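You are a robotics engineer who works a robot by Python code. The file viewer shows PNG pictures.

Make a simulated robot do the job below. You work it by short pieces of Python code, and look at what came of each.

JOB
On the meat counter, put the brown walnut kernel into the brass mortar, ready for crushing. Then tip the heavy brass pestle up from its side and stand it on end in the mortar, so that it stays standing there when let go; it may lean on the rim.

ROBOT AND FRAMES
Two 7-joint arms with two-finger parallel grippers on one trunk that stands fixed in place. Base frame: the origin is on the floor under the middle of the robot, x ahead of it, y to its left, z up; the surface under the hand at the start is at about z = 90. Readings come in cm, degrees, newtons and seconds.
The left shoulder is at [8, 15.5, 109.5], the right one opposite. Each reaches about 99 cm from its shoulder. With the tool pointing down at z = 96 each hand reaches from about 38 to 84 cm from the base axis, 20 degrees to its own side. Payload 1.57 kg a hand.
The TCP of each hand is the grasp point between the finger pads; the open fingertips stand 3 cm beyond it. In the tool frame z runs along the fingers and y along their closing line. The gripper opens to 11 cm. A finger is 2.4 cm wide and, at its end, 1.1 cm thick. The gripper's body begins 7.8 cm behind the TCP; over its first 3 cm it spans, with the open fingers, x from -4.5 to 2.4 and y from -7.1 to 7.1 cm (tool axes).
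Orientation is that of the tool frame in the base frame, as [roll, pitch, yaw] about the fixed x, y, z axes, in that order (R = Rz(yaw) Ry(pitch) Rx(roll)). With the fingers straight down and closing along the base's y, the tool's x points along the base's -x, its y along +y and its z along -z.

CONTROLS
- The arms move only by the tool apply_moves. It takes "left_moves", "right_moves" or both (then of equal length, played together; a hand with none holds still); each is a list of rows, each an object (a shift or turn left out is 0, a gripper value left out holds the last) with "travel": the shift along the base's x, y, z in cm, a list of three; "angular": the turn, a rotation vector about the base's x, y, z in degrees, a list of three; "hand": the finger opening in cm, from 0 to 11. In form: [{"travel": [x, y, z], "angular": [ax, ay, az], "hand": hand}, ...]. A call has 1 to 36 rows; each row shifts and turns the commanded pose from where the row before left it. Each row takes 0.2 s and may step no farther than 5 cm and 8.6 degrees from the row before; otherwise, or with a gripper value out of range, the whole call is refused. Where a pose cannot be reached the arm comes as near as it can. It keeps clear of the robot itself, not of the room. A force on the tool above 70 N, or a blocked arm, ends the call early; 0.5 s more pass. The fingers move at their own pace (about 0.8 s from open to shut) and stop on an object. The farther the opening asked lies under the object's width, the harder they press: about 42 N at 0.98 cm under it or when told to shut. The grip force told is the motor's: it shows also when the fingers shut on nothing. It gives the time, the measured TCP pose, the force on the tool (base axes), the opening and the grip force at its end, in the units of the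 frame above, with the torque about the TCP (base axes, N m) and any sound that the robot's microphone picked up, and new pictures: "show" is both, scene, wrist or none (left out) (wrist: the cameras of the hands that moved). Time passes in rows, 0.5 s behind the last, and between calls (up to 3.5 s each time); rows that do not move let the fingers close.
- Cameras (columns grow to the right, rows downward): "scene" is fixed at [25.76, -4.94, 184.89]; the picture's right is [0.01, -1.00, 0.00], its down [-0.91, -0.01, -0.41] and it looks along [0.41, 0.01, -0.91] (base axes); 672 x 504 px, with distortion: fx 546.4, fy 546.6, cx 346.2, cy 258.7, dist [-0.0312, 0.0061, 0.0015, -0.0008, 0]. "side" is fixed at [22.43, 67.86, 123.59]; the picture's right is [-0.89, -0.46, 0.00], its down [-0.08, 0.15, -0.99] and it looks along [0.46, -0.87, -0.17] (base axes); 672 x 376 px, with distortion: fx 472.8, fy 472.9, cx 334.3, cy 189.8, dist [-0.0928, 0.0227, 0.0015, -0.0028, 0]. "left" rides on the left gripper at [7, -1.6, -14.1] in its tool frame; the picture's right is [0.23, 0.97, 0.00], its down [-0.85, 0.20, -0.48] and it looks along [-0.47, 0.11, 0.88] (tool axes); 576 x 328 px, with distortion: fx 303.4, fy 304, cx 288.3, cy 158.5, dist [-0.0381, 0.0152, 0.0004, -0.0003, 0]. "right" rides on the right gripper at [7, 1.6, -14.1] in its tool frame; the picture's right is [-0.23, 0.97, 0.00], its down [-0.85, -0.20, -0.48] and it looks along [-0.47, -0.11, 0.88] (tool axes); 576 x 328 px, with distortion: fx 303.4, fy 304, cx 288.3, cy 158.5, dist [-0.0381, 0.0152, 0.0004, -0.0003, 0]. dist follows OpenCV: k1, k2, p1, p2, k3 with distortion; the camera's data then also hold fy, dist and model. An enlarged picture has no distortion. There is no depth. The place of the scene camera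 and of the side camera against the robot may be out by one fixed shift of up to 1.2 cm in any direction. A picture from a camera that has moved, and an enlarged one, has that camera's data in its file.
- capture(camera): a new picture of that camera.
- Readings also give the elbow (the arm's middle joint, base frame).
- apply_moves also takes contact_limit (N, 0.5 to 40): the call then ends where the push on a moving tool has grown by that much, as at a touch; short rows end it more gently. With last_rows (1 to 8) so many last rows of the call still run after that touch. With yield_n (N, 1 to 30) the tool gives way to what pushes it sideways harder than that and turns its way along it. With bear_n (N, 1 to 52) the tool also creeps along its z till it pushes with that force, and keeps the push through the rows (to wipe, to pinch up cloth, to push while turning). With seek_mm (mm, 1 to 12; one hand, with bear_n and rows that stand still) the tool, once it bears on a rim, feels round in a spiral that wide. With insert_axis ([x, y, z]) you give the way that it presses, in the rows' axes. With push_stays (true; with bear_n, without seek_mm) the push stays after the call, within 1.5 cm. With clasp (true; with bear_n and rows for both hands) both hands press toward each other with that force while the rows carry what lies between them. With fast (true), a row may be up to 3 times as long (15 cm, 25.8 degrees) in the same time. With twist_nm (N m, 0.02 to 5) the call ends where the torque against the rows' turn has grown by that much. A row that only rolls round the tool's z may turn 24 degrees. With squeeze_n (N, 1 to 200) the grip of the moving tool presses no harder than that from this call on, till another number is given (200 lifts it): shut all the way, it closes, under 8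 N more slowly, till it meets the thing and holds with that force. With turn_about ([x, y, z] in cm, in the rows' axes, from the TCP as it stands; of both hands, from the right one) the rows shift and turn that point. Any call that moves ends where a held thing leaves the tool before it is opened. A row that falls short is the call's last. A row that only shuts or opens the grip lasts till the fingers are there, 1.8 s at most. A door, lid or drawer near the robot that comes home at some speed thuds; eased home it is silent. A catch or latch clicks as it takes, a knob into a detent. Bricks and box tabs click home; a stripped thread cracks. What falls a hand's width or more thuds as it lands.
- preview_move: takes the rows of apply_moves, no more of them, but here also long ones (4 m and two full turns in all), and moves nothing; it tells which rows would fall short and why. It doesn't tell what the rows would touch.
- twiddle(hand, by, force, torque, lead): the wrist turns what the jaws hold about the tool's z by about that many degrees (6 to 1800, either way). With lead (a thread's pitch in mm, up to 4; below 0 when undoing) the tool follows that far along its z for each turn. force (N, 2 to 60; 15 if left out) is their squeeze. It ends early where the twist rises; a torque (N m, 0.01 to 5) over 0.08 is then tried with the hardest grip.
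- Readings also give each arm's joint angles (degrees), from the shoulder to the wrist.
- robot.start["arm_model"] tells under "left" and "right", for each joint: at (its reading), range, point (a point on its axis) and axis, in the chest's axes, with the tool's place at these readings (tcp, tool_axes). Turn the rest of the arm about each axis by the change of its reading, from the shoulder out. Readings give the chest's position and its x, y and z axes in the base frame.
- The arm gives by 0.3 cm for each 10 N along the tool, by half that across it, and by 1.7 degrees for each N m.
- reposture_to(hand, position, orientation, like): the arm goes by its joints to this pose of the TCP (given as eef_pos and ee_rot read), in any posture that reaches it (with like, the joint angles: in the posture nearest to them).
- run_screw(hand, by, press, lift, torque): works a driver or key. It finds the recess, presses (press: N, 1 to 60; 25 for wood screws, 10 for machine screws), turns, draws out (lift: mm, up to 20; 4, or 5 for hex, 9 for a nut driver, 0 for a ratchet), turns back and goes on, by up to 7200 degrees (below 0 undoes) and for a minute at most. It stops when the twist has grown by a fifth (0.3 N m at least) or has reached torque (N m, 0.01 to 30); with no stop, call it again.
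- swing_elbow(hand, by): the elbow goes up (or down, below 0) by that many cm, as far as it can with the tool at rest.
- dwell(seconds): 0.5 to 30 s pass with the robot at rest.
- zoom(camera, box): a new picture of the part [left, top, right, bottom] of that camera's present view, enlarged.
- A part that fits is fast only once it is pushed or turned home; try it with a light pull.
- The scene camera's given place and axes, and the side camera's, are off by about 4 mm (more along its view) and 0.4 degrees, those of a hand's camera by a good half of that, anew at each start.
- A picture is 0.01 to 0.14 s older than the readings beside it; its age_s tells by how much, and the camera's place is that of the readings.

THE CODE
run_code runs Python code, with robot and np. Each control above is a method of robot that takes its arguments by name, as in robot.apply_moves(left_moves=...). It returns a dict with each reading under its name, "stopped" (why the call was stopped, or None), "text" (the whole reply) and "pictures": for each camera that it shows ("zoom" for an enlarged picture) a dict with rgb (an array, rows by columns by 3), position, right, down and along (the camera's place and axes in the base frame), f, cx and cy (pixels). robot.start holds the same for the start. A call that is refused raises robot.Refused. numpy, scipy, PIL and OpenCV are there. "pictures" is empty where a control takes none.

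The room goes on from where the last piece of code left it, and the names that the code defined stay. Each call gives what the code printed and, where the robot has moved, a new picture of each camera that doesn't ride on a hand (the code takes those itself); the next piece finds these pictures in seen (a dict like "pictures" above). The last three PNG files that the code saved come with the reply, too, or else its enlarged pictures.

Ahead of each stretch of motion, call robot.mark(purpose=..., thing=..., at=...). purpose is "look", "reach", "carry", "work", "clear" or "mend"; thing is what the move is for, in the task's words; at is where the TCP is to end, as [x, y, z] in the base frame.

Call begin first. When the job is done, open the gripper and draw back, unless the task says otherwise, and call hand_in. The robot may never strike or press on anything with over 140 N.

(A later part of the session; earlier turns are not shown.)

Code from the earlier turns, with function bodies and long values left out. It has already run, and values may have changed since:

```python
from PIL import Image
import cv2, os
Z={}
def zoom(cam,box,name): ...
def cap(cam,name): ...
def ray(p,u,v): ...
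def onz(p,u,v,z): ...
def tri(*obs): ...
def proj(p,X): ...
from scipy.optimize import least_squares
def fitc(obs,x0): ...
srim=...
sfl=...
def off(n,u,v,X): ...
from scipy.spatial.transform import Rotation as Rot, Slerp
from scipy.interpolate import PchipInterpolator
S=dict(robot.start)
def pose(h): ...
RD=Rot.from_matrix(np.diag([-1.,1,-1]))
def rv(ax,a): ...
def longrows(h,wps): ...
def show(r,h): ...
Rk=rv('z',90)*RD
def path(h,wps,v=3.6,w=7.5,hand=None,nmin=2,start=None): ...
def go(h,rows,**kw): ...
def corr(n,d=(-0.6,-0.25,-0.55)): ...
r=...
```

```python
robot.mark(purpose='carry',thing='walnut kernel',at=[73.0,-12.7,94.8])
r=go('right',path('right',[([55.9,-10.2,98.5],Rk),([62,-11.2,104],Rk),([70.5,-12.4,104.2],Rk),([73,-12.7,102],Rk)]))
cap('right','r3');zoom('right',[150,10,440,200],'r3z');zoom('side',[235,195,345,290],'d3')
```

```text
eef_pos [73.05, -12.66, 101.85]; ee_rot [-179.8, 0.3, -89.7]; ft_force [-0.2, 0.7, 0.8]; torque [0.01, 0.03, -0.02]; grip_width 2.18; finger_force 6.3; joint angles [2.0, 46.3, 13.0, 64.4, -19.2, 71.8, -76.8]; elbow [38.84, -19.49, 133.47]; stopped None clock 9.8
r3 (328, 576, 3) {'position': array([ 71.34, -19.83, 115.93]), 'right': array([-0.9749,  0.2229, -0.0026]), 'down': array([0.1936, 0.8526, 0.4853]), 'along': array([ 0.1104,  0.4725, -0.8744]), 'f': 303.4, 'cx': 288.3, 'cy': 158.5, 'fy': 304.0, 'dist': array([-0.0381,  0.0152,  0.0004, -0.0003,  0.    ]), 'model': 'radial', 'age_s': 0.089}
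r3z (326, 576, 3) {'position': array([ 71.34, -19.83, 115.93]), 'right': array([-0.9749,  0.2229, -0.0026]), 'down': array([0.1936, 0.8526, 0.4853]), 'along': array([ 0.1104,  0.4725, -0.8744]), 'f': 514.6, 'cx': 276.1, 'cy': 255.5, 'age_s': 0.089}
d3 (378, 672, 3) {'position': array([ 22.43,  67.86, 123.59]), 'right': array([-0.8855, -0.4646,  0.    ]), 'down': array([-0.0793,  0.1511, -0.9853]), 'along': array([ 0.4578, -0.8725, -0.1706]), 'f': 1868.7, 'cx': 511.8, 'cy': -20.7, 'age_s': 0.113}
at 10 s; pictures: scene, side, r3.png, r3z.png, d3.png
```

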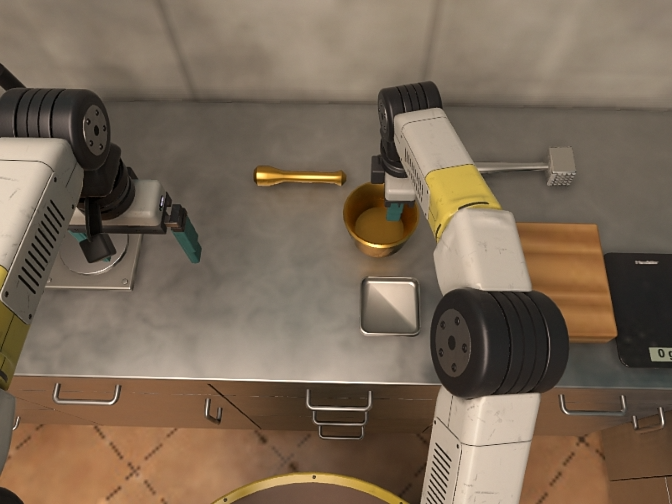

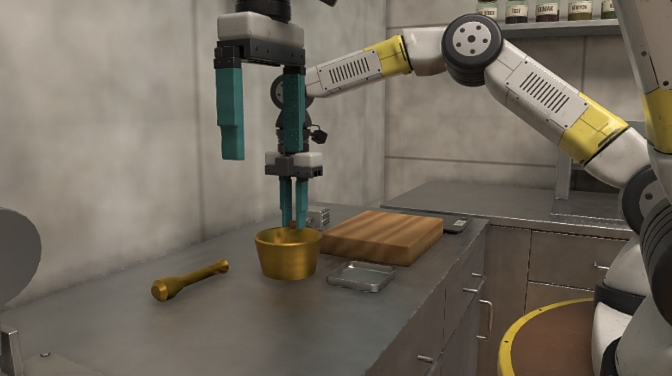

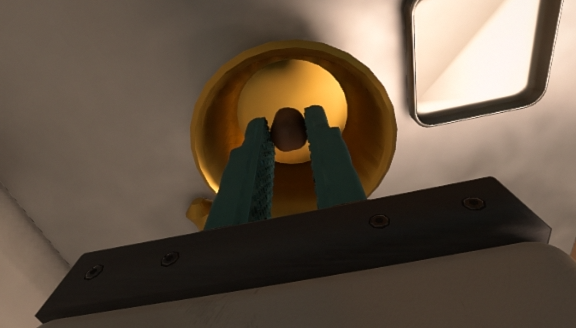

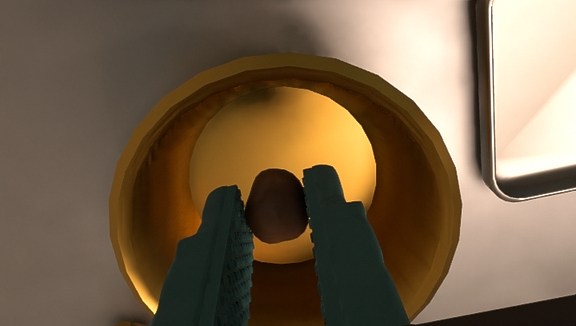

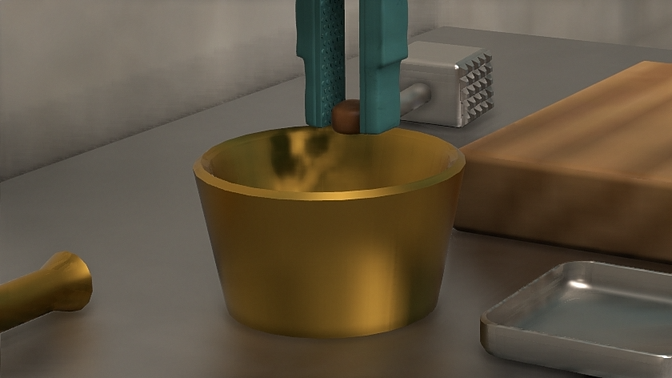

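```python
def circ(p,pts,z):
    P=np.array([onz(p,u,v,z)[:2] for u,v in pts])
    s=least_squares(lambda x:np.hypot(*(P-x[:2]).T)-x[2],[73,-10,6]);return s.x.round(2),np.abs(s.fun).max().round(2)
rrim=[(108,205),(117,163),(137,125),(167,94),(203,71),(245,57),(290,54),(334,59),(376,76),(412,101),(440,133),(457,171),(462,212),(455,253),(436,291),(112,245),(128,284)]
rfl=[(189,172),(195,146),(210,121),(233,100),(286,86),(320,95),(350,115),(369,143),(376,175),(372,200),(280,264),(305,262),(257,261)]
for z in (97,97.5,98): print(z,circ(Z['r3z'],rrim,z),circ(corr('s_mortar'),srim,z))
for z in (90.5,91,91.5,92): print(z,circ(Z['r3z'],rfl,z),circ(corr('s_mortar'),sfl,z))
```

```text
97 (array([ 73.21, -10.33,   7.18]), np.float64(0.05)) (array([ 73.06, -10.82,   6.95]), np.float64(0.08))
97.5 (array([ 73.16, -10.58,   6.99]), np.float64(0.05)) (array([ 72.79, -10.79,   6.91]), np.float64(0.08))
98 (array([ 73.11, -10.84,   6.8 ]), np.float64(0.05)) (array([ 72.52, -10.76,   6.87]), np.float64(0.08))
90.5 (array([ 73.27, -10.23,   4.88]), np.float64(0.06)) (array([ 73.23, -10.84,   4.73]), np.float64(0.04))
91 (array([ 73.23, -10.41,   4.79]), np.float64(0.06)) (array([ 72.98, -10.81,   4.7 ]), np.float64(0.04))
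91.5 (array([ 73.2 , -10.6 ,   4.69]), np.float64(0.06)) (array([ 72.72, -10.78,   4.68]), np.float64(0.04))
92 (array([ 73.16, -10.79,   4.6 ]), np.float64(0.06)) (array([ 72.46, -10.75,   4.65]), np.float64(0.04))
at 10 s; pictures: none, as the robot has not moved
```

```python
robot.mark(purpose='carry',thing='walnut kernel',at=[73.15,-12.7,94.8])
rows=path('right',[([73.15,-12.7,95.6],Rk)],v=2.0)+[{'travel':[0,0,-0.2]} for _ in range(6)]
r=go('right',rows,contact_limit=2.5)
zoom('right',[150,40,440,230],'r4z')
```

```text
eef_pos [73.19, -12.82, 94.55]; ee_rot [-180.0, 0.0, -90.1]; ft_force [-0.4, 0.0, -0.5]; torque [-0.01, -0.01, 0.0]; grip_width 2.18; finger_force 6.7; joint angles [2.6, 50.3, 11.8, 68.7, -20.5, 63.6, -75.3]; elbow [40.65, -19.66, 131.37]; stopped stopped in row 11 (right hand): the force on the tool changed by as much as was asked; the commanded pose now lies on the row's line, as far along as the tool got clock 14.2
clock: 14.2
left_eef_pos: [55.11, 21.65, 120.62]
left_ee_rot: [-180.0, 0.0, 180.0]
left_ft_force: [0.4, 0.3, 0.6]
left_torque: [0.0, 0.01, -0.02]
left_grip_width: 11.0
left_finger_force: 0.1
left_joint angles: [0.6, 11.6, 0.2, 87.1, -9.3, 81.3, 0.9]
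left_elbow: [19.32, 21.76, 146.81]
right_eef_pos: [73.19, -12.82, 94.55]
right_ee_rot: [-180.0, 0.0, -90.1]
right_ft_force: [-0.4, 0.0, -0.5]
right_torque: [-0.01, -0.01, 0.0]
right_grip_width: 2.18
right_finger_force: 6.7
right_joint angles: [2.6, 50.3, 11.8, 68.7, -20.5, 63.6, -75.3]
right_elbow: [40.65, -19.66, 131.37]
right joints allow a turn about the tool's z of: [280.0, -110.0]
chest position: [8.41, -0.05, 109.44]
chest axes: [[1.0, 0.0, -0.0036], [0.0, 1.0, -0.0002], [0.0036, 0.0002, 1.0]]
stopped in row 11 (right hand): the force on the tool changed by as much as was asked; the commanded pose now lies on the row's line, as far along as the tool got
r4z (326, 576, 3) {'position': array([ 71.47, -19.76, 108.75]), 'right': array([-0.9732,  0.2298, -0.0018]), 'down': array([0.2011, 0.8555, 0.4771]), 'along': array([ 0.1113,  0.464 , -0.8788]), 'f': 515.5, 'cx': 276.1, 'cy': 203.8, 'age_s': 0.109}
at 14 s; pictures: scene, side, r4z.png
```

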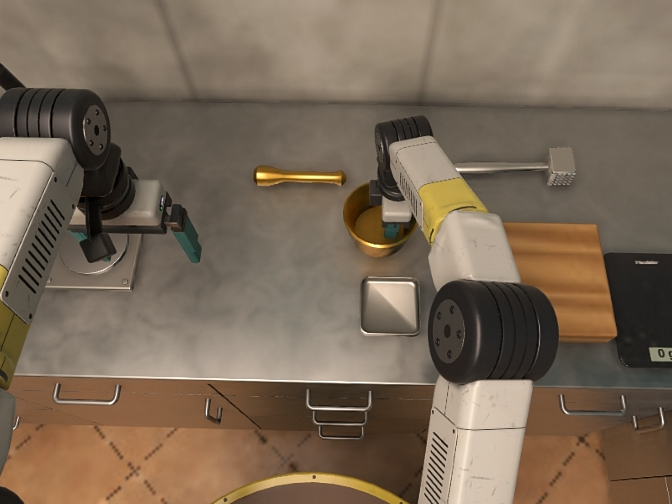

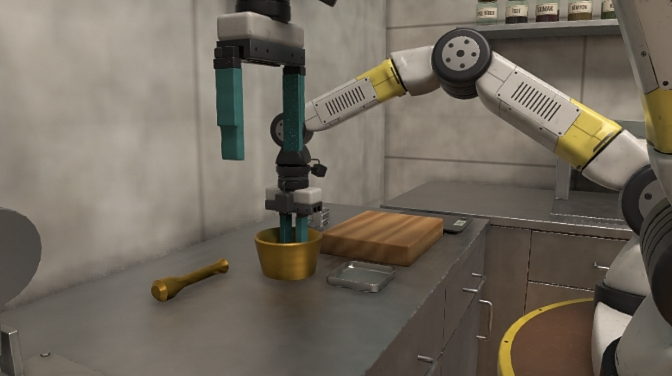

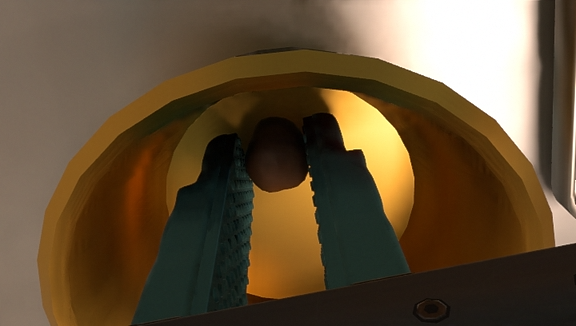

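```python
robot.mark(purpose='clear',thing='walnut kernel',at=[58,-32,113])
r=go('right',[{'hand':3.1}]+path('right',[([73.1,-12.8,101.5],Rk),([70.5,-17,107.5],Rk),([58,-32,113],Rk)],v=4.2))
zoom('scene',[320,170,440,260],'s_mortar2');zoom('scene',[240,130,360,220],'s_pestle2')
```

```text
eef_pos [58.03, -32.06, 112.98]; ee_rot [-180.0, 0.1, -90.1]; ft_force [-0.9, -0.4, 0.1]; torque [0.01, -0.01, 0.01]; grip_width 3.1; finger_force 0.1; joint angles [22.5, 19.4, 12.1, 86.3, -13.5, 73.0, -97.3]; elbow [23.52, -26.78, 144.08]; stopped None clock 17.3
s_mortar2 (506, 672, 3) {'position': array([ 25.76,  -4.94, 184.89]), 'right': array([ 0.0147, -0.9999,  0.    ]), 'down': array([-0.9141, -0.0134, -0.4054]), 'along': array([ 0.4053,  0.006 , -0.9142]), 'f': 3053.6, 'cx': 146.2, 'cy': 497.7, 'age_s': 0.093}
s_pestle2 (506, 672, 3) {'position': array([ 25.76,  -4.94, 184.89]), 'right': array([ 0.0147, -0.9999,  0.    ]), 'down': array([-0.9141, -0.0134, -0.4054]), 'along': array([ 0.4053,  0.006 , -0.9142]), 'f': 3049.4, 'cx': 594.4, 'cy': 721.3, 'age_s': 0.093}
at 17 s; pictures: scene, side, s_mortar2.png, s_pestle2.png
```

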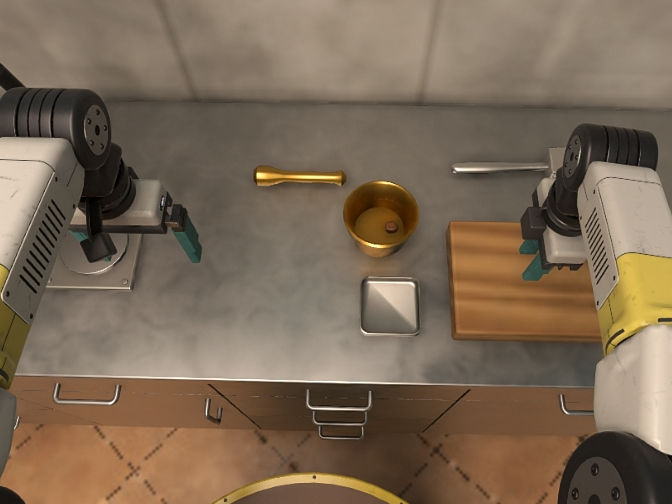

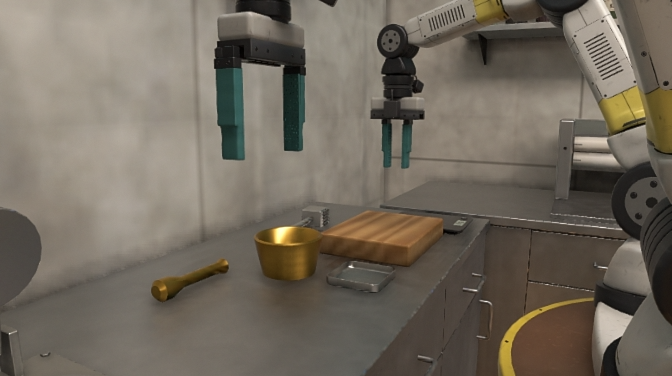

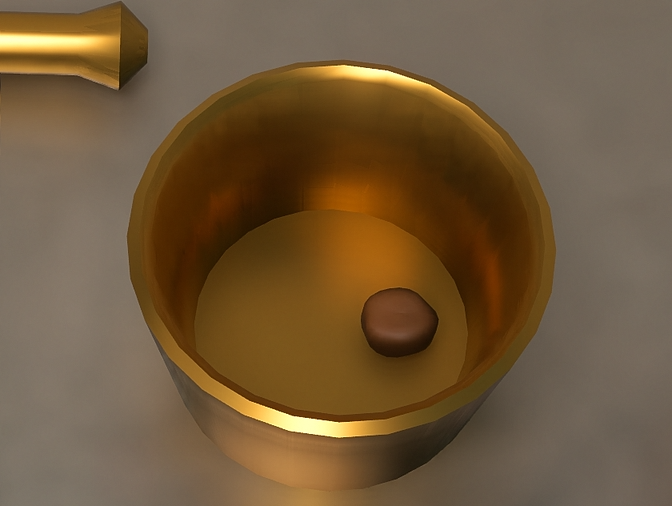

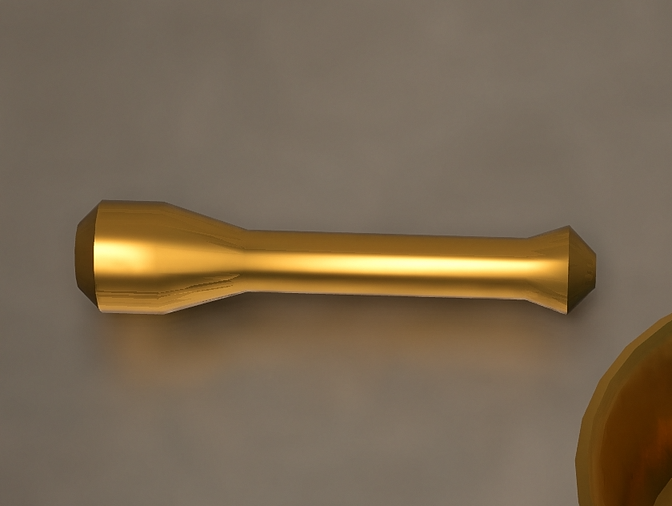

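```python
DS=(-0.4,-0.1,-0.5)
sp=corr('s_pestle2',DS)
H=onz(sp,100,256.5,92.0);Kn=onz(sp,568,269.7,91.57);print(H,Kn)
ax=(H-Kn)/np.linalg.norm(H-Kn);print(ax,np.degrees(np.arctan2(ax[0],ax[1])))
print('kernel',onz(corr('s_mortar2',DS),399,322,92))
g=H-ax*8.3;print(g)
def gpose(a,L,depth=1.0):
    Rg=rv('z',-np.degrees(np.arctan2(ax[0],ax[1])))*rv('y',-L)*rv('x',a)*rv('z',90)*RD
    z=Rg.apply([0,0,1]);return g-(3-depth)*z,Rg,z
for a,L in ((0,6),(0,8),(5,7),(5,9),(8,8),(8,10),(10,9)):
    t,Rg,z=gpose(a,L)
    Rf=rv('x',-90)*Rg;tf=np.array([73.1,-9,100.2])-2*Rf.apply([0,0,1])
    low=min((t+Rg.apply([x,y,3]))[2] for x in (-1.2,1.2) for y in (-2.9,2.9))
    print(a,L,t.round(2),round(low,2),robot.preview_move(left_moves=longrows('left',[(t-6*z,Rg),(t,Rg),(t+[-1,0,6],Rg),(tf+[0,0,10],Rf),(tf,Rf)]))['text'])
```

```text
[84.13258509 13.402775   92.        ] [84.09998827 -3.23165336 91.57      ]
[0.00195894 0.99966414 0.02584132] 0.11227665272388919
kernel [ 72.973313   -12.92259838  92.        ]
[84.11632588  5.10556266 91.78551705]
0 6 [83.91  5.11 93.77] 90.49 left hand would fall short: row 1 (row 1: the arm is stretched; short by 0.5 cm and 1.0 degrees; another posture of the arm reaches the last pose)
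0 8 [83.84  5.11 93.77] 90.39 every row is in reach
5 7 [83.87  4.93 93.76] 90.34 every row is in reach
5 9 [83.8   4.93 93.75] 90.24 every row is in reach
8 8 [83.84  4.83 93.75] 90.24 every row is in reach
8 10 [83.77  4.83 93.74] 90.14 every row is in reach
10 9 [83.81  4.76 93.73] 90.15 every row is in reach
at 17 s; pictures: scene, side
```

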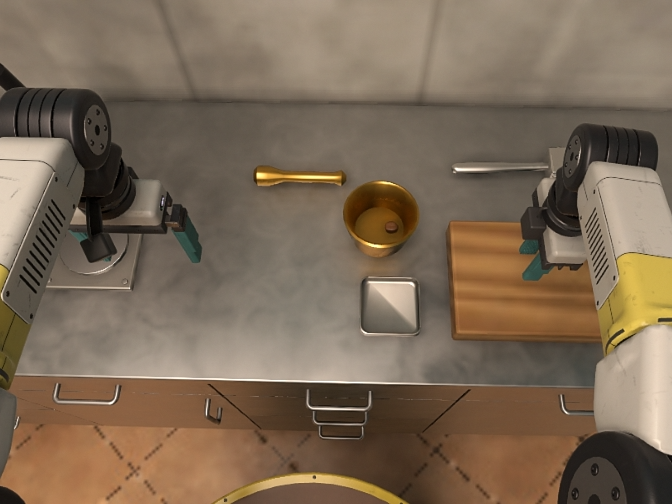

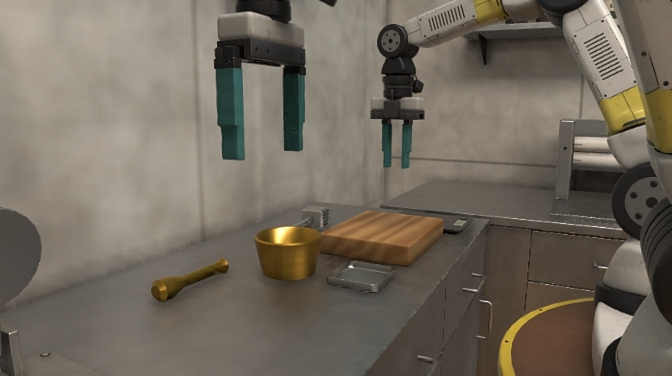

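```python
t,Rg,z=gpose(5,9)
p0,R0=pose('left');Rm=Slerp([0,1],Rot.concatenate([R0,Rg]))(0.86)
rows=path('left',[(t-11*z+[-1.8,1.8,0],Rm),(t-4.2*z,Rg)],hand=3.8)
pv=robot.preview_move(left_moves=rows)['text'];print(pv)
if 'every row' in pv:
    robot.mark(purpose='reach',thing='brass pestle',at=[float(x) for x in t])
    r=go('left',rows)
    cap('left','l5');zoom('left',[130,10,450,220],'l5z');zoom('side',[135,225,255,310],'d5')
```

```text
every row is in reach
eef_pos [82.85, 4.83, 97.84]; ee_rot [-170.8, 5.1, -89.3]; ft_force [0.1, 0.0, -0.3]; torque [0.0, 0.0, 0.01]; grip_width 3.79; finger_force 0.1; joint angles [-16.2, 65.4, -15.2, 36.1, -2.1, 72.5, 100.6]; elbow [43.85, 8.47, 123.54]; stopped None clock 21.2
l5 (328, 576, 3) {'position': array([ 82.41,  -3.42, 111.45]), 'right': array([-0.9583, -0.2251, -0.1762]), 'down': array([-0.2846,  0.8081,  0.5158]), 'along': array([ 0.0262,  0.5443, -0.8384]), 'f': 303.4, 'cx': 288.3, 'cy': 158.5, 'fy': 304.0, 'dist': array([-0.0381,  0.0152,  0.0004, -0.0003,  0.    ]), 'model': 'radial', 'age_s': 0.093}
l5z (326, 576, 3) {'position': array([ 82.41,  -3.42, 111.45]), 'right': array([-0.9583, -0.2251, -0.1762]), 'down': array([-0.2846,  0.8081,  0.5158]), 'along': array([ 0.0262,  0.5443, -0.8384]), 'f': 465.2, 'cx': 285.1, 'cy': 231.2, 'age_s': 0.093}
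d5 (378, 672, 3) {'position': array([ 22.43,  67.86, 123.59]), 'right': array([-0.8855, -0.4646,  0.    ]), 'down': array([-0.0793,  0.1511, -0.9853]), 'along': array([ 0.4578, -0.8725, -0.1706]), 'f': 2051.3, 'cx': 948.1, 'cy': -153.0, 'age_s': 0.11}
at 21 s; pictures: scene, side, l5.png, l5z.png, d5.png
```

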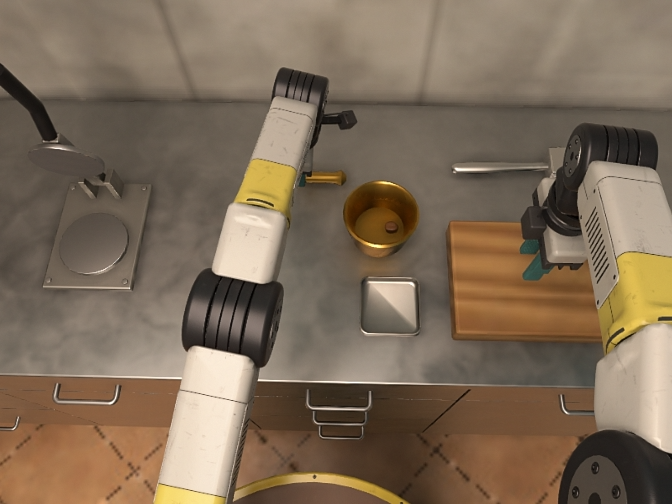

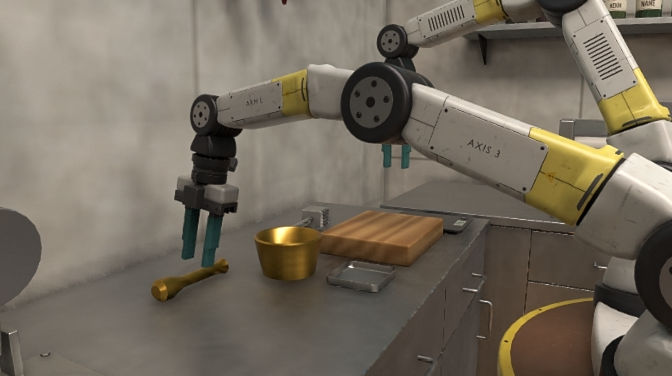

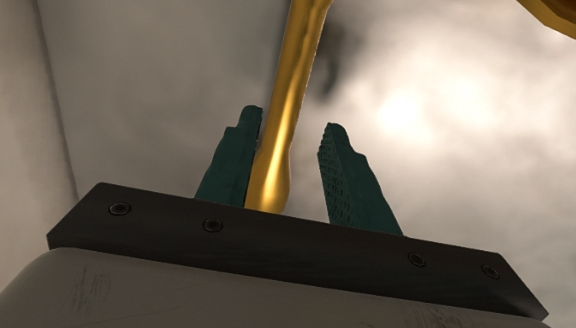

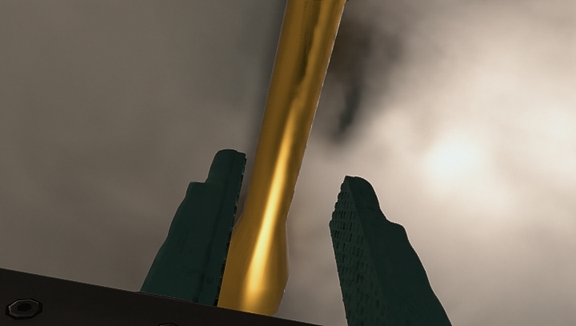

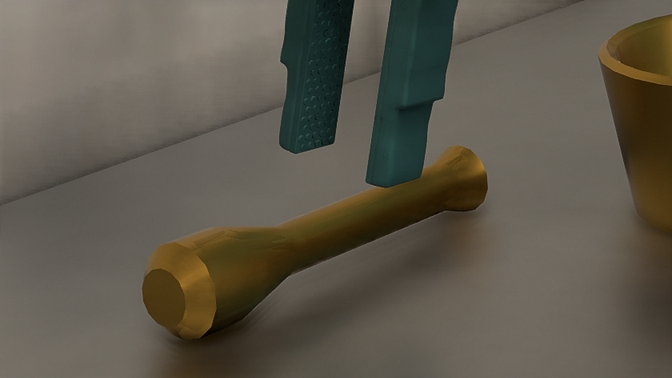

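```python
p,R=pose('left')
for y,uv in ((-1.9,(246,153)),(1.9,(345,176))):
    off('l5z',*uv,p+R.apply([1.2,y,3]))
off('d5',297,153,p+R.apply([-1.2,-1.9,3]));off('d5',366,182,p+R.apply([-1.2,1.9,3]))
for a_,b_ in (((286,4),(341,17)),((268,92),(313,105)),((253,170),(294,180))):
    A=onz(Z['l5z'],*a_,91.75);B=onz(Z['l5z'],*b_,91.75);print(((A+B)/2).round(2),(A-B).round(2))
print(onz(Z['l5z'],287,218,91.85))
for d in ((-0.6,-0.25,-0.55),(-0.8,-0.25,-0.55)):
    print(tri((corr('d5',d),179,291),(sp,100,256.5)),tri((corr('d5',d),464,178),(sp,568,269.7)))
```

```text
l5z [[247. 144.]] (246, 153) true-ray [ 0.05 -0.3  -0.13]
l5z [[343. 166.]] (345, 176) true-ray [ 0.21 -0.32 -0.16]
d5 [[314. 167.]] (297, 153) true-ray [-0.6  -0.35 -0.61]
d5 [[382. 194.]] (366, 182) true-ray [-0.56 -0.3  -0.53]
[84.26 -0.77 91.75] [2.19 0.09 0.  ]
[84.33  2.79 91.75] [2.01 0.   0.  ]
[84.27  6.52 91.75] [2.  0.1 0. ]
[83.10702193  8.52819625 91.85      ]
(array([84.41, 13.53, 91.81]), [0.15, 0.15]) (array([84.35, -3.16, 91.41]), [0.14, 0.14])
(array([84.34, 13.49, 91.81]), [0.09, 0.09]) (array([84.26, -3.2 , 91.42]), [0.06, 0.06])
at 21 s; pictures: none, as the robot has not moved
```

```python
g=np.array([84.35,5.1,91.72]);t,Rg,z=gpose(5,9)
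robot.mark(purpose='reach',thing='brass pestle',at=[float(x) for x in t])
r=go('left',path('left',[(t,Rg)],v=1.6),contact_limit=5)
if not r['stopped']:
    r=go('left',[{'hand':0}],squeeze_n=200)
cap('left','l6');zoom('left',[130,10,450,220],'l6z');zoom('side',[135,225,255,310],'d6')
```

```text
eef_pos [84.19, 4.71, 93.81]; ee_rot [-171.1, 4.8, -89.3]; ft_force [1.1, 0.5, 1.0]; torque [0.01, -0.02, -0.01]; grip_width 3.79; finger_force 0.1; joint angles [-14.3, 72.0, -14.7, 28.5, -1.4, 73.5, 100.4]; elbow [45.53, 8.59, 118.98]; stopped None clock 23.6
eef_pos [84.19, 4.69, 93.8]; ee_rot [-171.3, 4.8, -89.4]; ft_force [0.9, -0.2, 0.2]; torque [0.12, -0.03, -0.02]; grip_width 2.12; finger_force 41.7; joint angles [-14.5, 71.5, -14.7, 29.5, -1.4, 73.0, 100.4]; elbow [45.59, 8.42, 119.67]; stopped None clock 25.0
l6 (328, 576, 3) {'position': array([ 83.72,  -3.57, 107.43]), 'right': array([-0.9597, -0.225 , -0.1682]), 'down': array([-0.2802,  0.8123,  0.5116]), 'along': array([ 0.0215,  0.5381, -0.8426]), 'f': 303.4, 'cx': 288.3, 'cy': 158.5, 'fy': 304.0, 'dist': array([-0.0381,  0.0152,  0.0004, -0.0003,  0.    ]), 'model': 'radial', 'age_s': 0.091}
l6z (326, 576, 3) {'position': array([ 83.72,  -3.57, 107.43]), 'right': array([-0.9597, -0.225 , -0.1682]), 'down': array([-0.2802,  0.8123,  0.5116]), 'along': array([ 0.0215,  0.5381, -0.8426]), 'f': 465.2, 'cx': 285.1, 'cy': 231.2, 'age_s': 0.091}
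d6 (378, 672, 3) {'position': array([ 22.43,  67.86, 123.59]), 'right': array([-0.8855, -0.4646,  0.    ]), 'down': array([-0.0793,  0.1511, -0.9853]), 'along': array([ 0.4578, -0.8725, -0.1706]), 'f': 2051.3, 'cx': 948.1, 'cy': -153.0, 'age_s': 0.107}
at 25 s; pictures: scene, side, l6.png, l6z.png, d6.png
```

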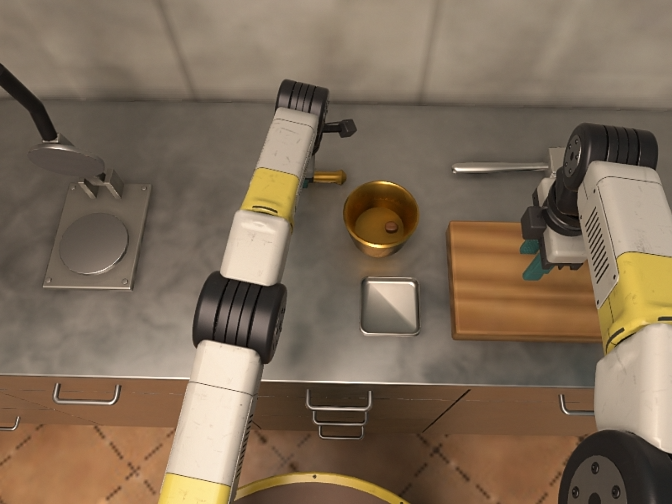

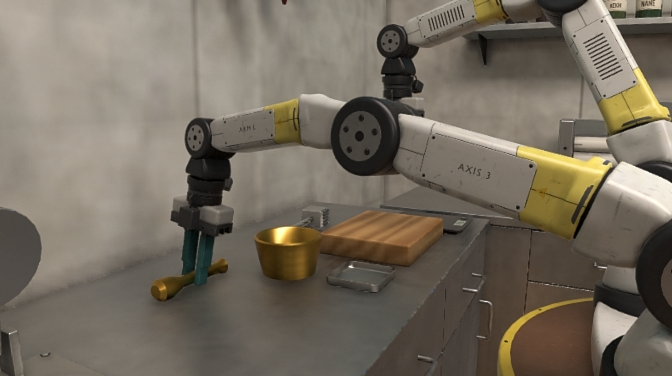

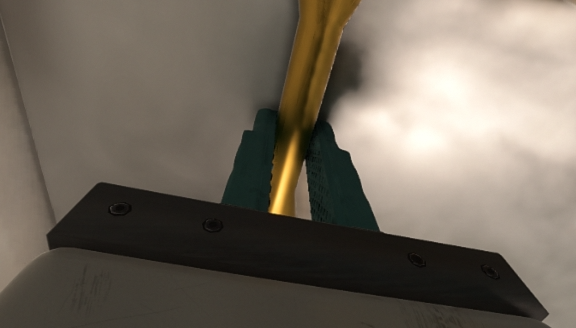

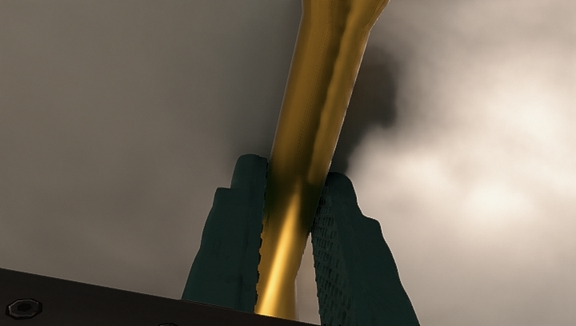

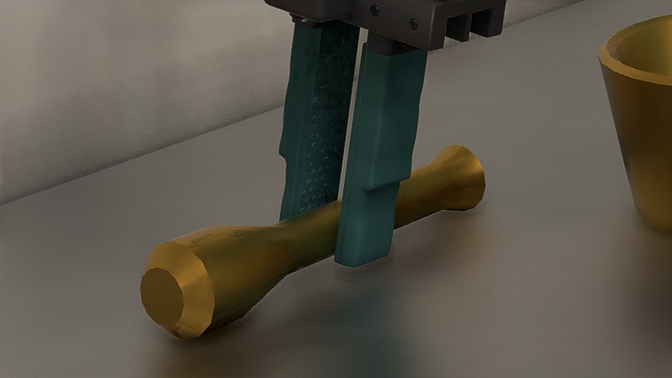

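```python
p,R=pose('left')
gT=np.array([0,0,2.1]);g0=p+R.apply(gT);print(g0)
axT=R.inv().apply(ax);axT[1]=0;axT/=np.linalg.norm(axT);print(axT)
def align(a,b):
    c=np.cross(a,b);s=np.linalg.norm(c);return Rot.from_rotvec(c/s*np.arctan2(s,np.dot(a,b)))
D=align(R.apply(axT),np.array([0,0,-1.]));print(D.as_rotvec(degrees=True))
def wp(gp,f):
    Q=Rot.from_rotvec(D.as_rotvec()*f)*R;return np.array(gp)-Q.apply(gT),Q
wps=[wp([84.2,4.9,94.7],0.04),wp([82,4,101.8],0.38),wp([78,-0.5,108.2],0.76),wp([73.1,-8.9,109.3],1.0)]
rows=path('left',wps,v=2.2,w=6.0);print(len(rows))
pv=robot.preview_move(left_moves=rows)['text'];print(pv)
if 'every row' in pv:
    robot.mark(purpose='carry',thing='brass pestle',at=[float(x) for x in wps[-1][0]])
    r=go('left',rows)
    cap('left','l7');zoom('scene',[290,120,450,260],'s7');zoom('side',[215,110,365,290],'d7')
```

```text
[84.50581134  4.86701839 91.73144309]
[-0.99825167  0.          0.05910673]
[-91.45019389  -0.13977802  -0.        ]
18
every row is in reach
eef_pos [72.63, -6.88, 109.31]; ee_rot [179.6, -86.5, -80.8]; ft_force [-0.2, 0.2, -4.5]; torque [0.08, 0.02, -0.03]; grip_width 2.12; finger_force 41.9; joint angles [23.9, 55.6, 37.8, 83.2, 61.1, 55.6, 53.7]; elbow [39.99, 29.66, 126.91]; stopped None clock 29.7
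l7 (328, 576, 3) {'position': array([ 72.23,   6.9 , 117.33]), 'right': array([-0.9602, -0.164 ,  0.226 ]), 'down': array([-0.2783,  0.4937, -0.8239]), 'along': array([ 0.0235, -0.854 , -0.5198]), 'f': 303.4, 'cx': 288.3, 'cy': 158.5, 'fy': 304.0, 'dist': array([-0.0381,  0.0152,  0.0004, -0.0003,  0.    ]), 'model': 'radial', 'age_s': 0.09}
s7 (506, 672, 3) {'position': array([ 25.76,  -4.94, 184.89]), 'right': array([ 0.0147, -0.9999,  0.    ]), 'down': array([-0.9141, -0.0134, -0.4054]), 'along': array([ 0.4053,  0.006 , -0.9142]), 'f': 1965.8, 'cx': 249.7, 'cy': 500.9, 'age_s': 0.085}
d7 (378, 672, 3) {'position': array([ 22.43,  67.86, 123.59]), 'right': array([-0.8855, -0.4646,  0.    ]), 'down': array([-0.0793,  0.1511, -0.9853]), 'along': array([ 0.4578, -0.8725, -0.1706]), 'f': 984.4, 'cx': 428.8, 'cy': 167.4, 'age_s': 0.106}
at 30 s; pictures: scene, side, l7.png, s7.png, d7.png
```

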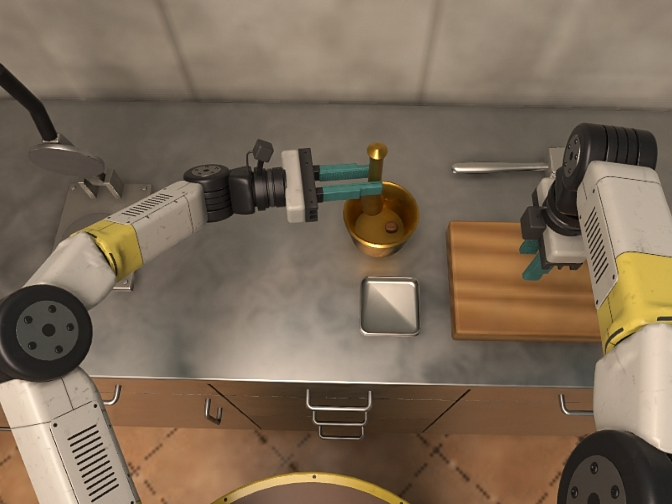

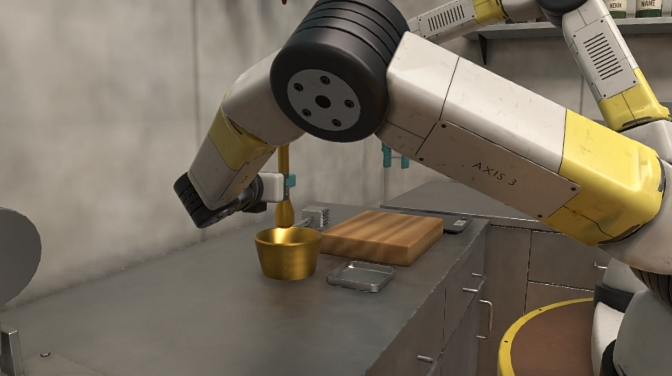

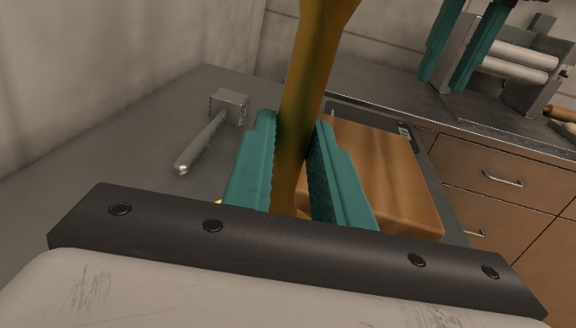

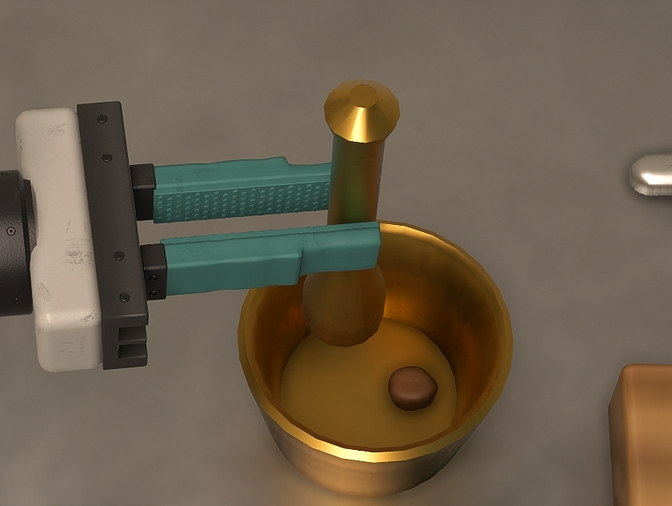

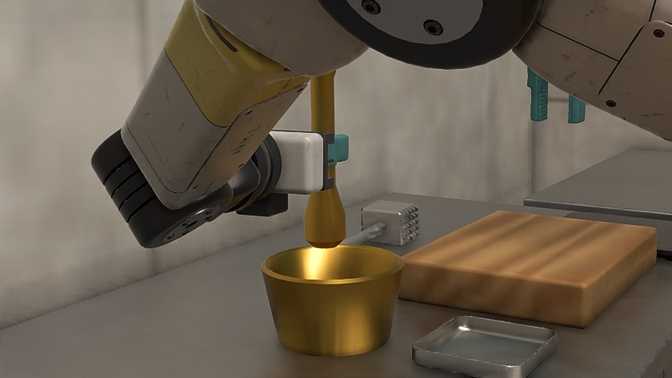

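```python
zoom('scene',[335,135,425,225],'s8');zoom('side',[250,140,320,235],'d8')
p,R=pose('left');gp=p+R.apply(gT);a3=R.apply(axT);print(gp,a3)
prof=[(9.3,1.15),(8.6,2.0),(6.4,2.0),(3.5,1.1),(-6.6,1.08),(-8.05,1.57),(-9.0,0.63)]
def overlay(n,d,gp,a3):
    c=corr(n,d);im=c['rgb'].copy();e1=np.cross(a3,[1,0,0]);e1/=np.linalg.norm(e1);e2=np.cross(a3,e1)
    th=np.linspace(0,2*np.pi,40)[:,None]
    for s,rr in prof:
        uv=proj(c,gp+a3*s+rr*(np.cos(th)*e1+np.sin(th)*e2));cv2.polylines(im,[np.round(uv).astype(np.int32)],True,(0,255,255),1)
    Image.fromarray(im).save(n+'_o.png')
overlay('s8',(-0.45,-0.1,-0.5),gp,a3);overlay('d8',(-0.65,-0.3,-0.55),gp,a3)
```

```text
s8 (506, 672, 3) {'position': array([ 25.76,  -4.94, 184.89]), 'right': array([ 0.0147, -0.9999,  0.    ]), 'down': array([-0.9141, -0.0134, -0.4054]), 'along': array([ 0.4053,  0.006 , -0.9142]), 'f': 3054.8, 'cx': 146.2, 'cy': 693.8, 'age_s': 0.085}
d8 (378, 672, 3) {'position': array([ 22.43,  67.86, 123.59]), 'right': array([-0.8855, -0.4646,  0.    ]), 'down': array([-0.0793,  0.1511, -0.9853]), 'along': array([ 0.4578, -0.8725, -0.1706]), 'f': 1873.8, 'cx': 531.7, 'cy': 198.0, 'age_s': 0.106}
[ 72.95064403  -8.95141316 109.18180119] [-7.18582272e-04  1.85574790e-03 -9.99998020e-01]
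at 30 s; pictures: d8.png, s8_o.png, d8_o.png
```

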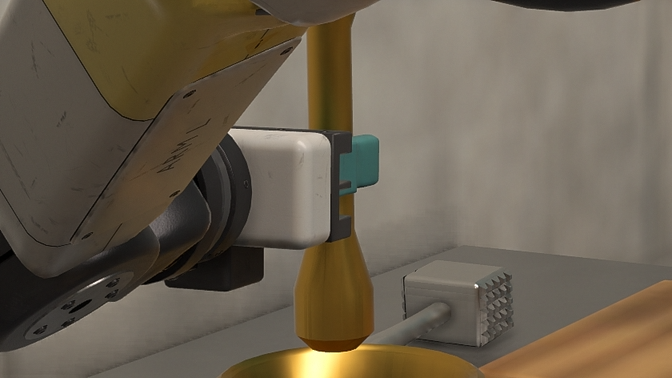

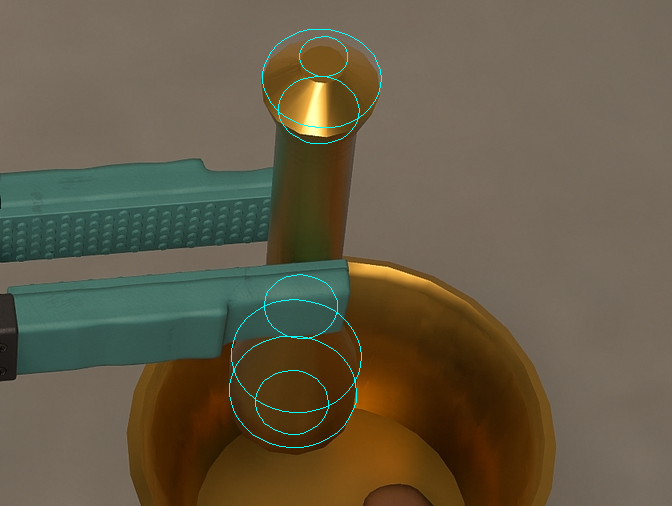

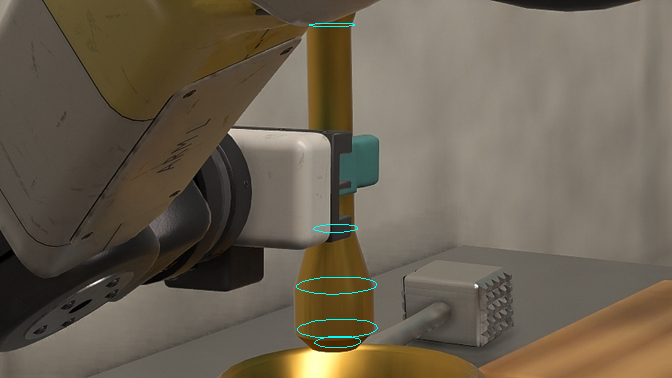

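```python
p,R=pose('left')
rows=path('left',[(p+[0.1,0,-7.7],R)],v=1.8)+[{'travel':[0,0,-0.18]} for _ in range(9)]
pv=robot.preview_move(left_moves=rows)['text'];print(pv)
if 'every row' in pv:
    robot.mark(purpose='carry',thing='brass pestle',at=[float(x) for x in p+[0.1,0,-8.6]])
    r=go('left',rows,contact_limit=4)
    zoom('scene',[325,150,435,260],'s9');zoom('side',[215,150,365,290],'d9')
    p,R=pose('left');gp=p+R.apply(gT);a3=R.apply(axT);print(gp,a3)
    overlay('s9',(-0.45,-0.1,-0.5),gp,a3)
```

```text
every row is in reach
eef_pos [72.81, -6.8, 101.03]; ee_rot [179.6, -86.6, -80.8]; ft_force [0.0, 0.4, -1.7]; torque [0.05, -0.02, -0.04]; grip_width 2.12; finger_force 42.2; joint angles [24.0, 64.1, 36.1, 81.7, 60.2, 55.3, 46.7]; elbow [42.46, 30.48, 121.43]; stopped stopped in row 13 (left hand): the force on the tool changed by as much as was asked; the commanded pose now lies on the row's line, as far along as the tool got clock 34.6
clock: 34.6
left_eef_pos: [72.81, -6.8, 101.03]
left_ee_rot: [179.6, -86.6, -80.8]
left_ft_force: [0.0, 0.4, -1.7]
left_torque: [0.05, -0.02, -0.04]
left_grip_width: 2.12
left_finger_force: 42.2
left_joint angles: [24.0, 64.1, 36.1, 81.7, 60.2, 55.3, 46.7]
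left_elbow: [42.46, 30.48, 121.43]
right_eef_pos: [58.06, -32.04, 112.95]
right_ee_rot: [-180.0, 0.0, -90.1]
right_ft_force: [0.0, 0.7, 0.7]
right_torque: [-0.01, 0.0, 0.0]
right_grip_width: 3.1
right_finger_force: 0.1
right_joint angles: [22.5, 19.4, 12.1, 86.4, -13.6, 73.1, -97.2]
right_elbow: [23.52, -26.78, 144.08]
left joints allow a turn about the tool's z of: [290.0, -130.0]
chest position: [8.39, -0.0, 109.34]
chest axes: [[1.0, 0.0, -0.0038], [0.0, 1.0, 0.0002], [0.0038, -0.0002, 1.0]]
stopped in row 13 (left hand): the force on the tool changed by as much as was asked; the commanded pose now lies on the row's line, as far along as the tool got
s9 (506, 672, 3) {'position': array([ 25.76,  -4.94, 184.89]), 'right': array([ 0.0147, -0.9999,  0.    ]), 'down': array([-0.9141, -0.0134, -0.4054]), 'along': array([ 0.4053,  0.006 , -0.9142]), 'f': 2504.5, 'cx': 180.4, 'cy': 499.7, 'age_s': 0.094}
d9 (378, 672, 3) {'position': array([ 22.43,  67.86, 123.59]), 'right': array([-0.8855, -0.4646,  0.    ]), 'down': array([-0.0793,  0.1511, -0.9853]), 'along': array([ 0.4578, -0.8725, -0.1706]), 'f': 1266.2, 'cx': 455.3, 'cy': 107.3, 'age_s': 0.116}
[ 73.13067929  -8.87163088 100.90545965] [-4.39537179e-04  1.32871462e-04 -9.99999895e-01]
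at 35 s; pictures: scene, side, s9.png, d9.png, s9_o.png
```

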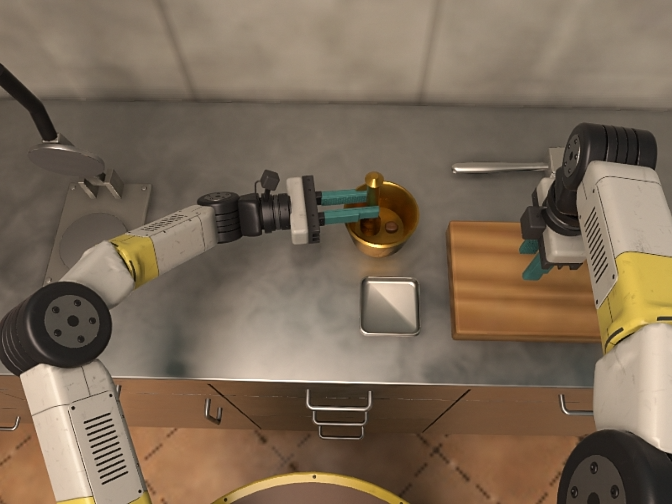

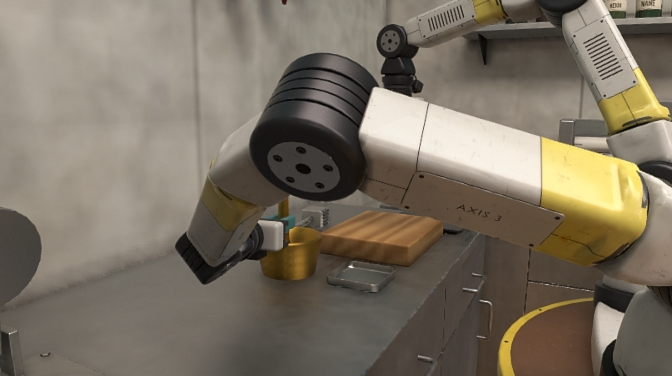

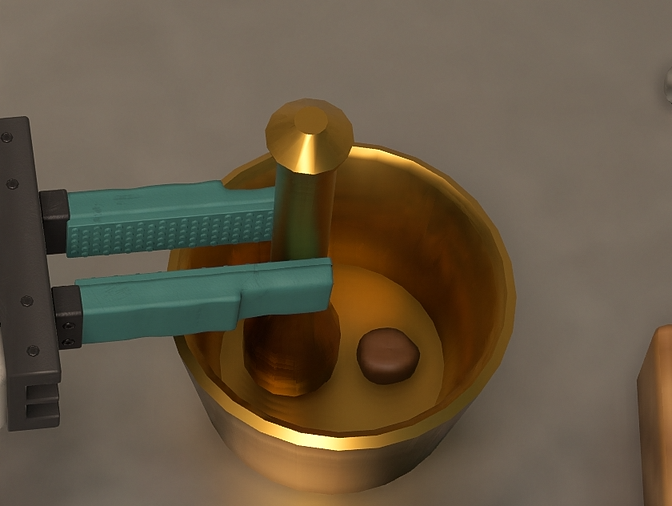

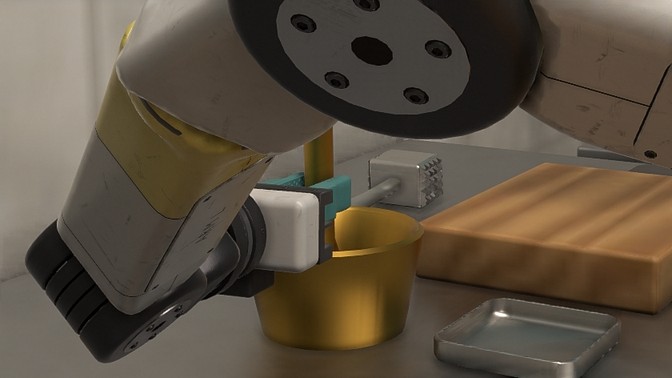

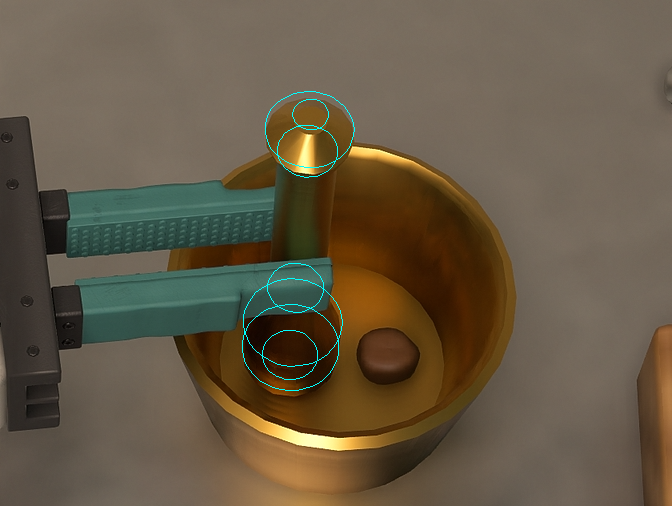

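```python
p,R=pose('left')
robot.mark(purpose='clear',thing='brass pestle',at=[float(x) for x in p])
r=go('left',[{'hand':h} for h in (1.9,2.3,2.8,3.8,5.5)])
zoom('scene',[325,150,435,260],'s10');zoom('side',[215,150,365,290],'d10');cap('left','l10')
```

```text
eef_pos [72.81, -6.83, 101.03]; ee_rot [-176.6, -86.6, -84.5]; ft_force [-0.6, -0.6, 0.4]; torque [-0.01, 0.0, -0.01]; grip_width 5.45; finger_force 0.1; joint angles [24.0, 64.1, 36.1, 81.6, 60.2, 55.2, 46.5]; elbow [42.27, 30.31, 121.79]; stopped None clock 36.8
s10 (506, 672, 3) {'position': array([ 25.76,  -4.94, 184.89]), 'right': array([ 0.0147, -0.9999,  0.    ]), 'down': array([-0.9141, -0.0134, -0.4054]), 'along': array([ 0.4053,  0.006 , -0.9142]), 'f': 2504.5, 'cx': 180.4, 'cy': 499.7, 'age_s': 0.105}
d10 (378, 672, 3) {'position': array([ 22.43,  67.86, 123.59]), 'right': array([-0.8855, -0.4646,  0.    ]), 'down': array([-0.0793,  0.1511, -0.9853]), 'along': array([ 0.4578, -0.8725, -0.1706]), 'f': 1266.2, 'cx': 455.3, 'cy': 107.3, 'age_s': 0.093}
l10 (328, 576, 3) {'position': array([ 72.33,   6.85, 108.96]), 'right': array([-0.9607, -0.1636,  0.2242]), 'down': array([-0.2765,  0.4922, -0.8254]), 'along': array([ 0.0247, -0.855 , -0.5181]), 'f': 303.4, 'cx': 288.3, 'cy': 158.5, 'fy': 304.0, 'dist': array([-0.0381,  0.0152,  0.0004, -0.0003,  0.    ]), 'model': 'radial', 'age_s': 0.109}
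at 37 s; pictures: scene, side, s10.png, d10.png, l10.png
```

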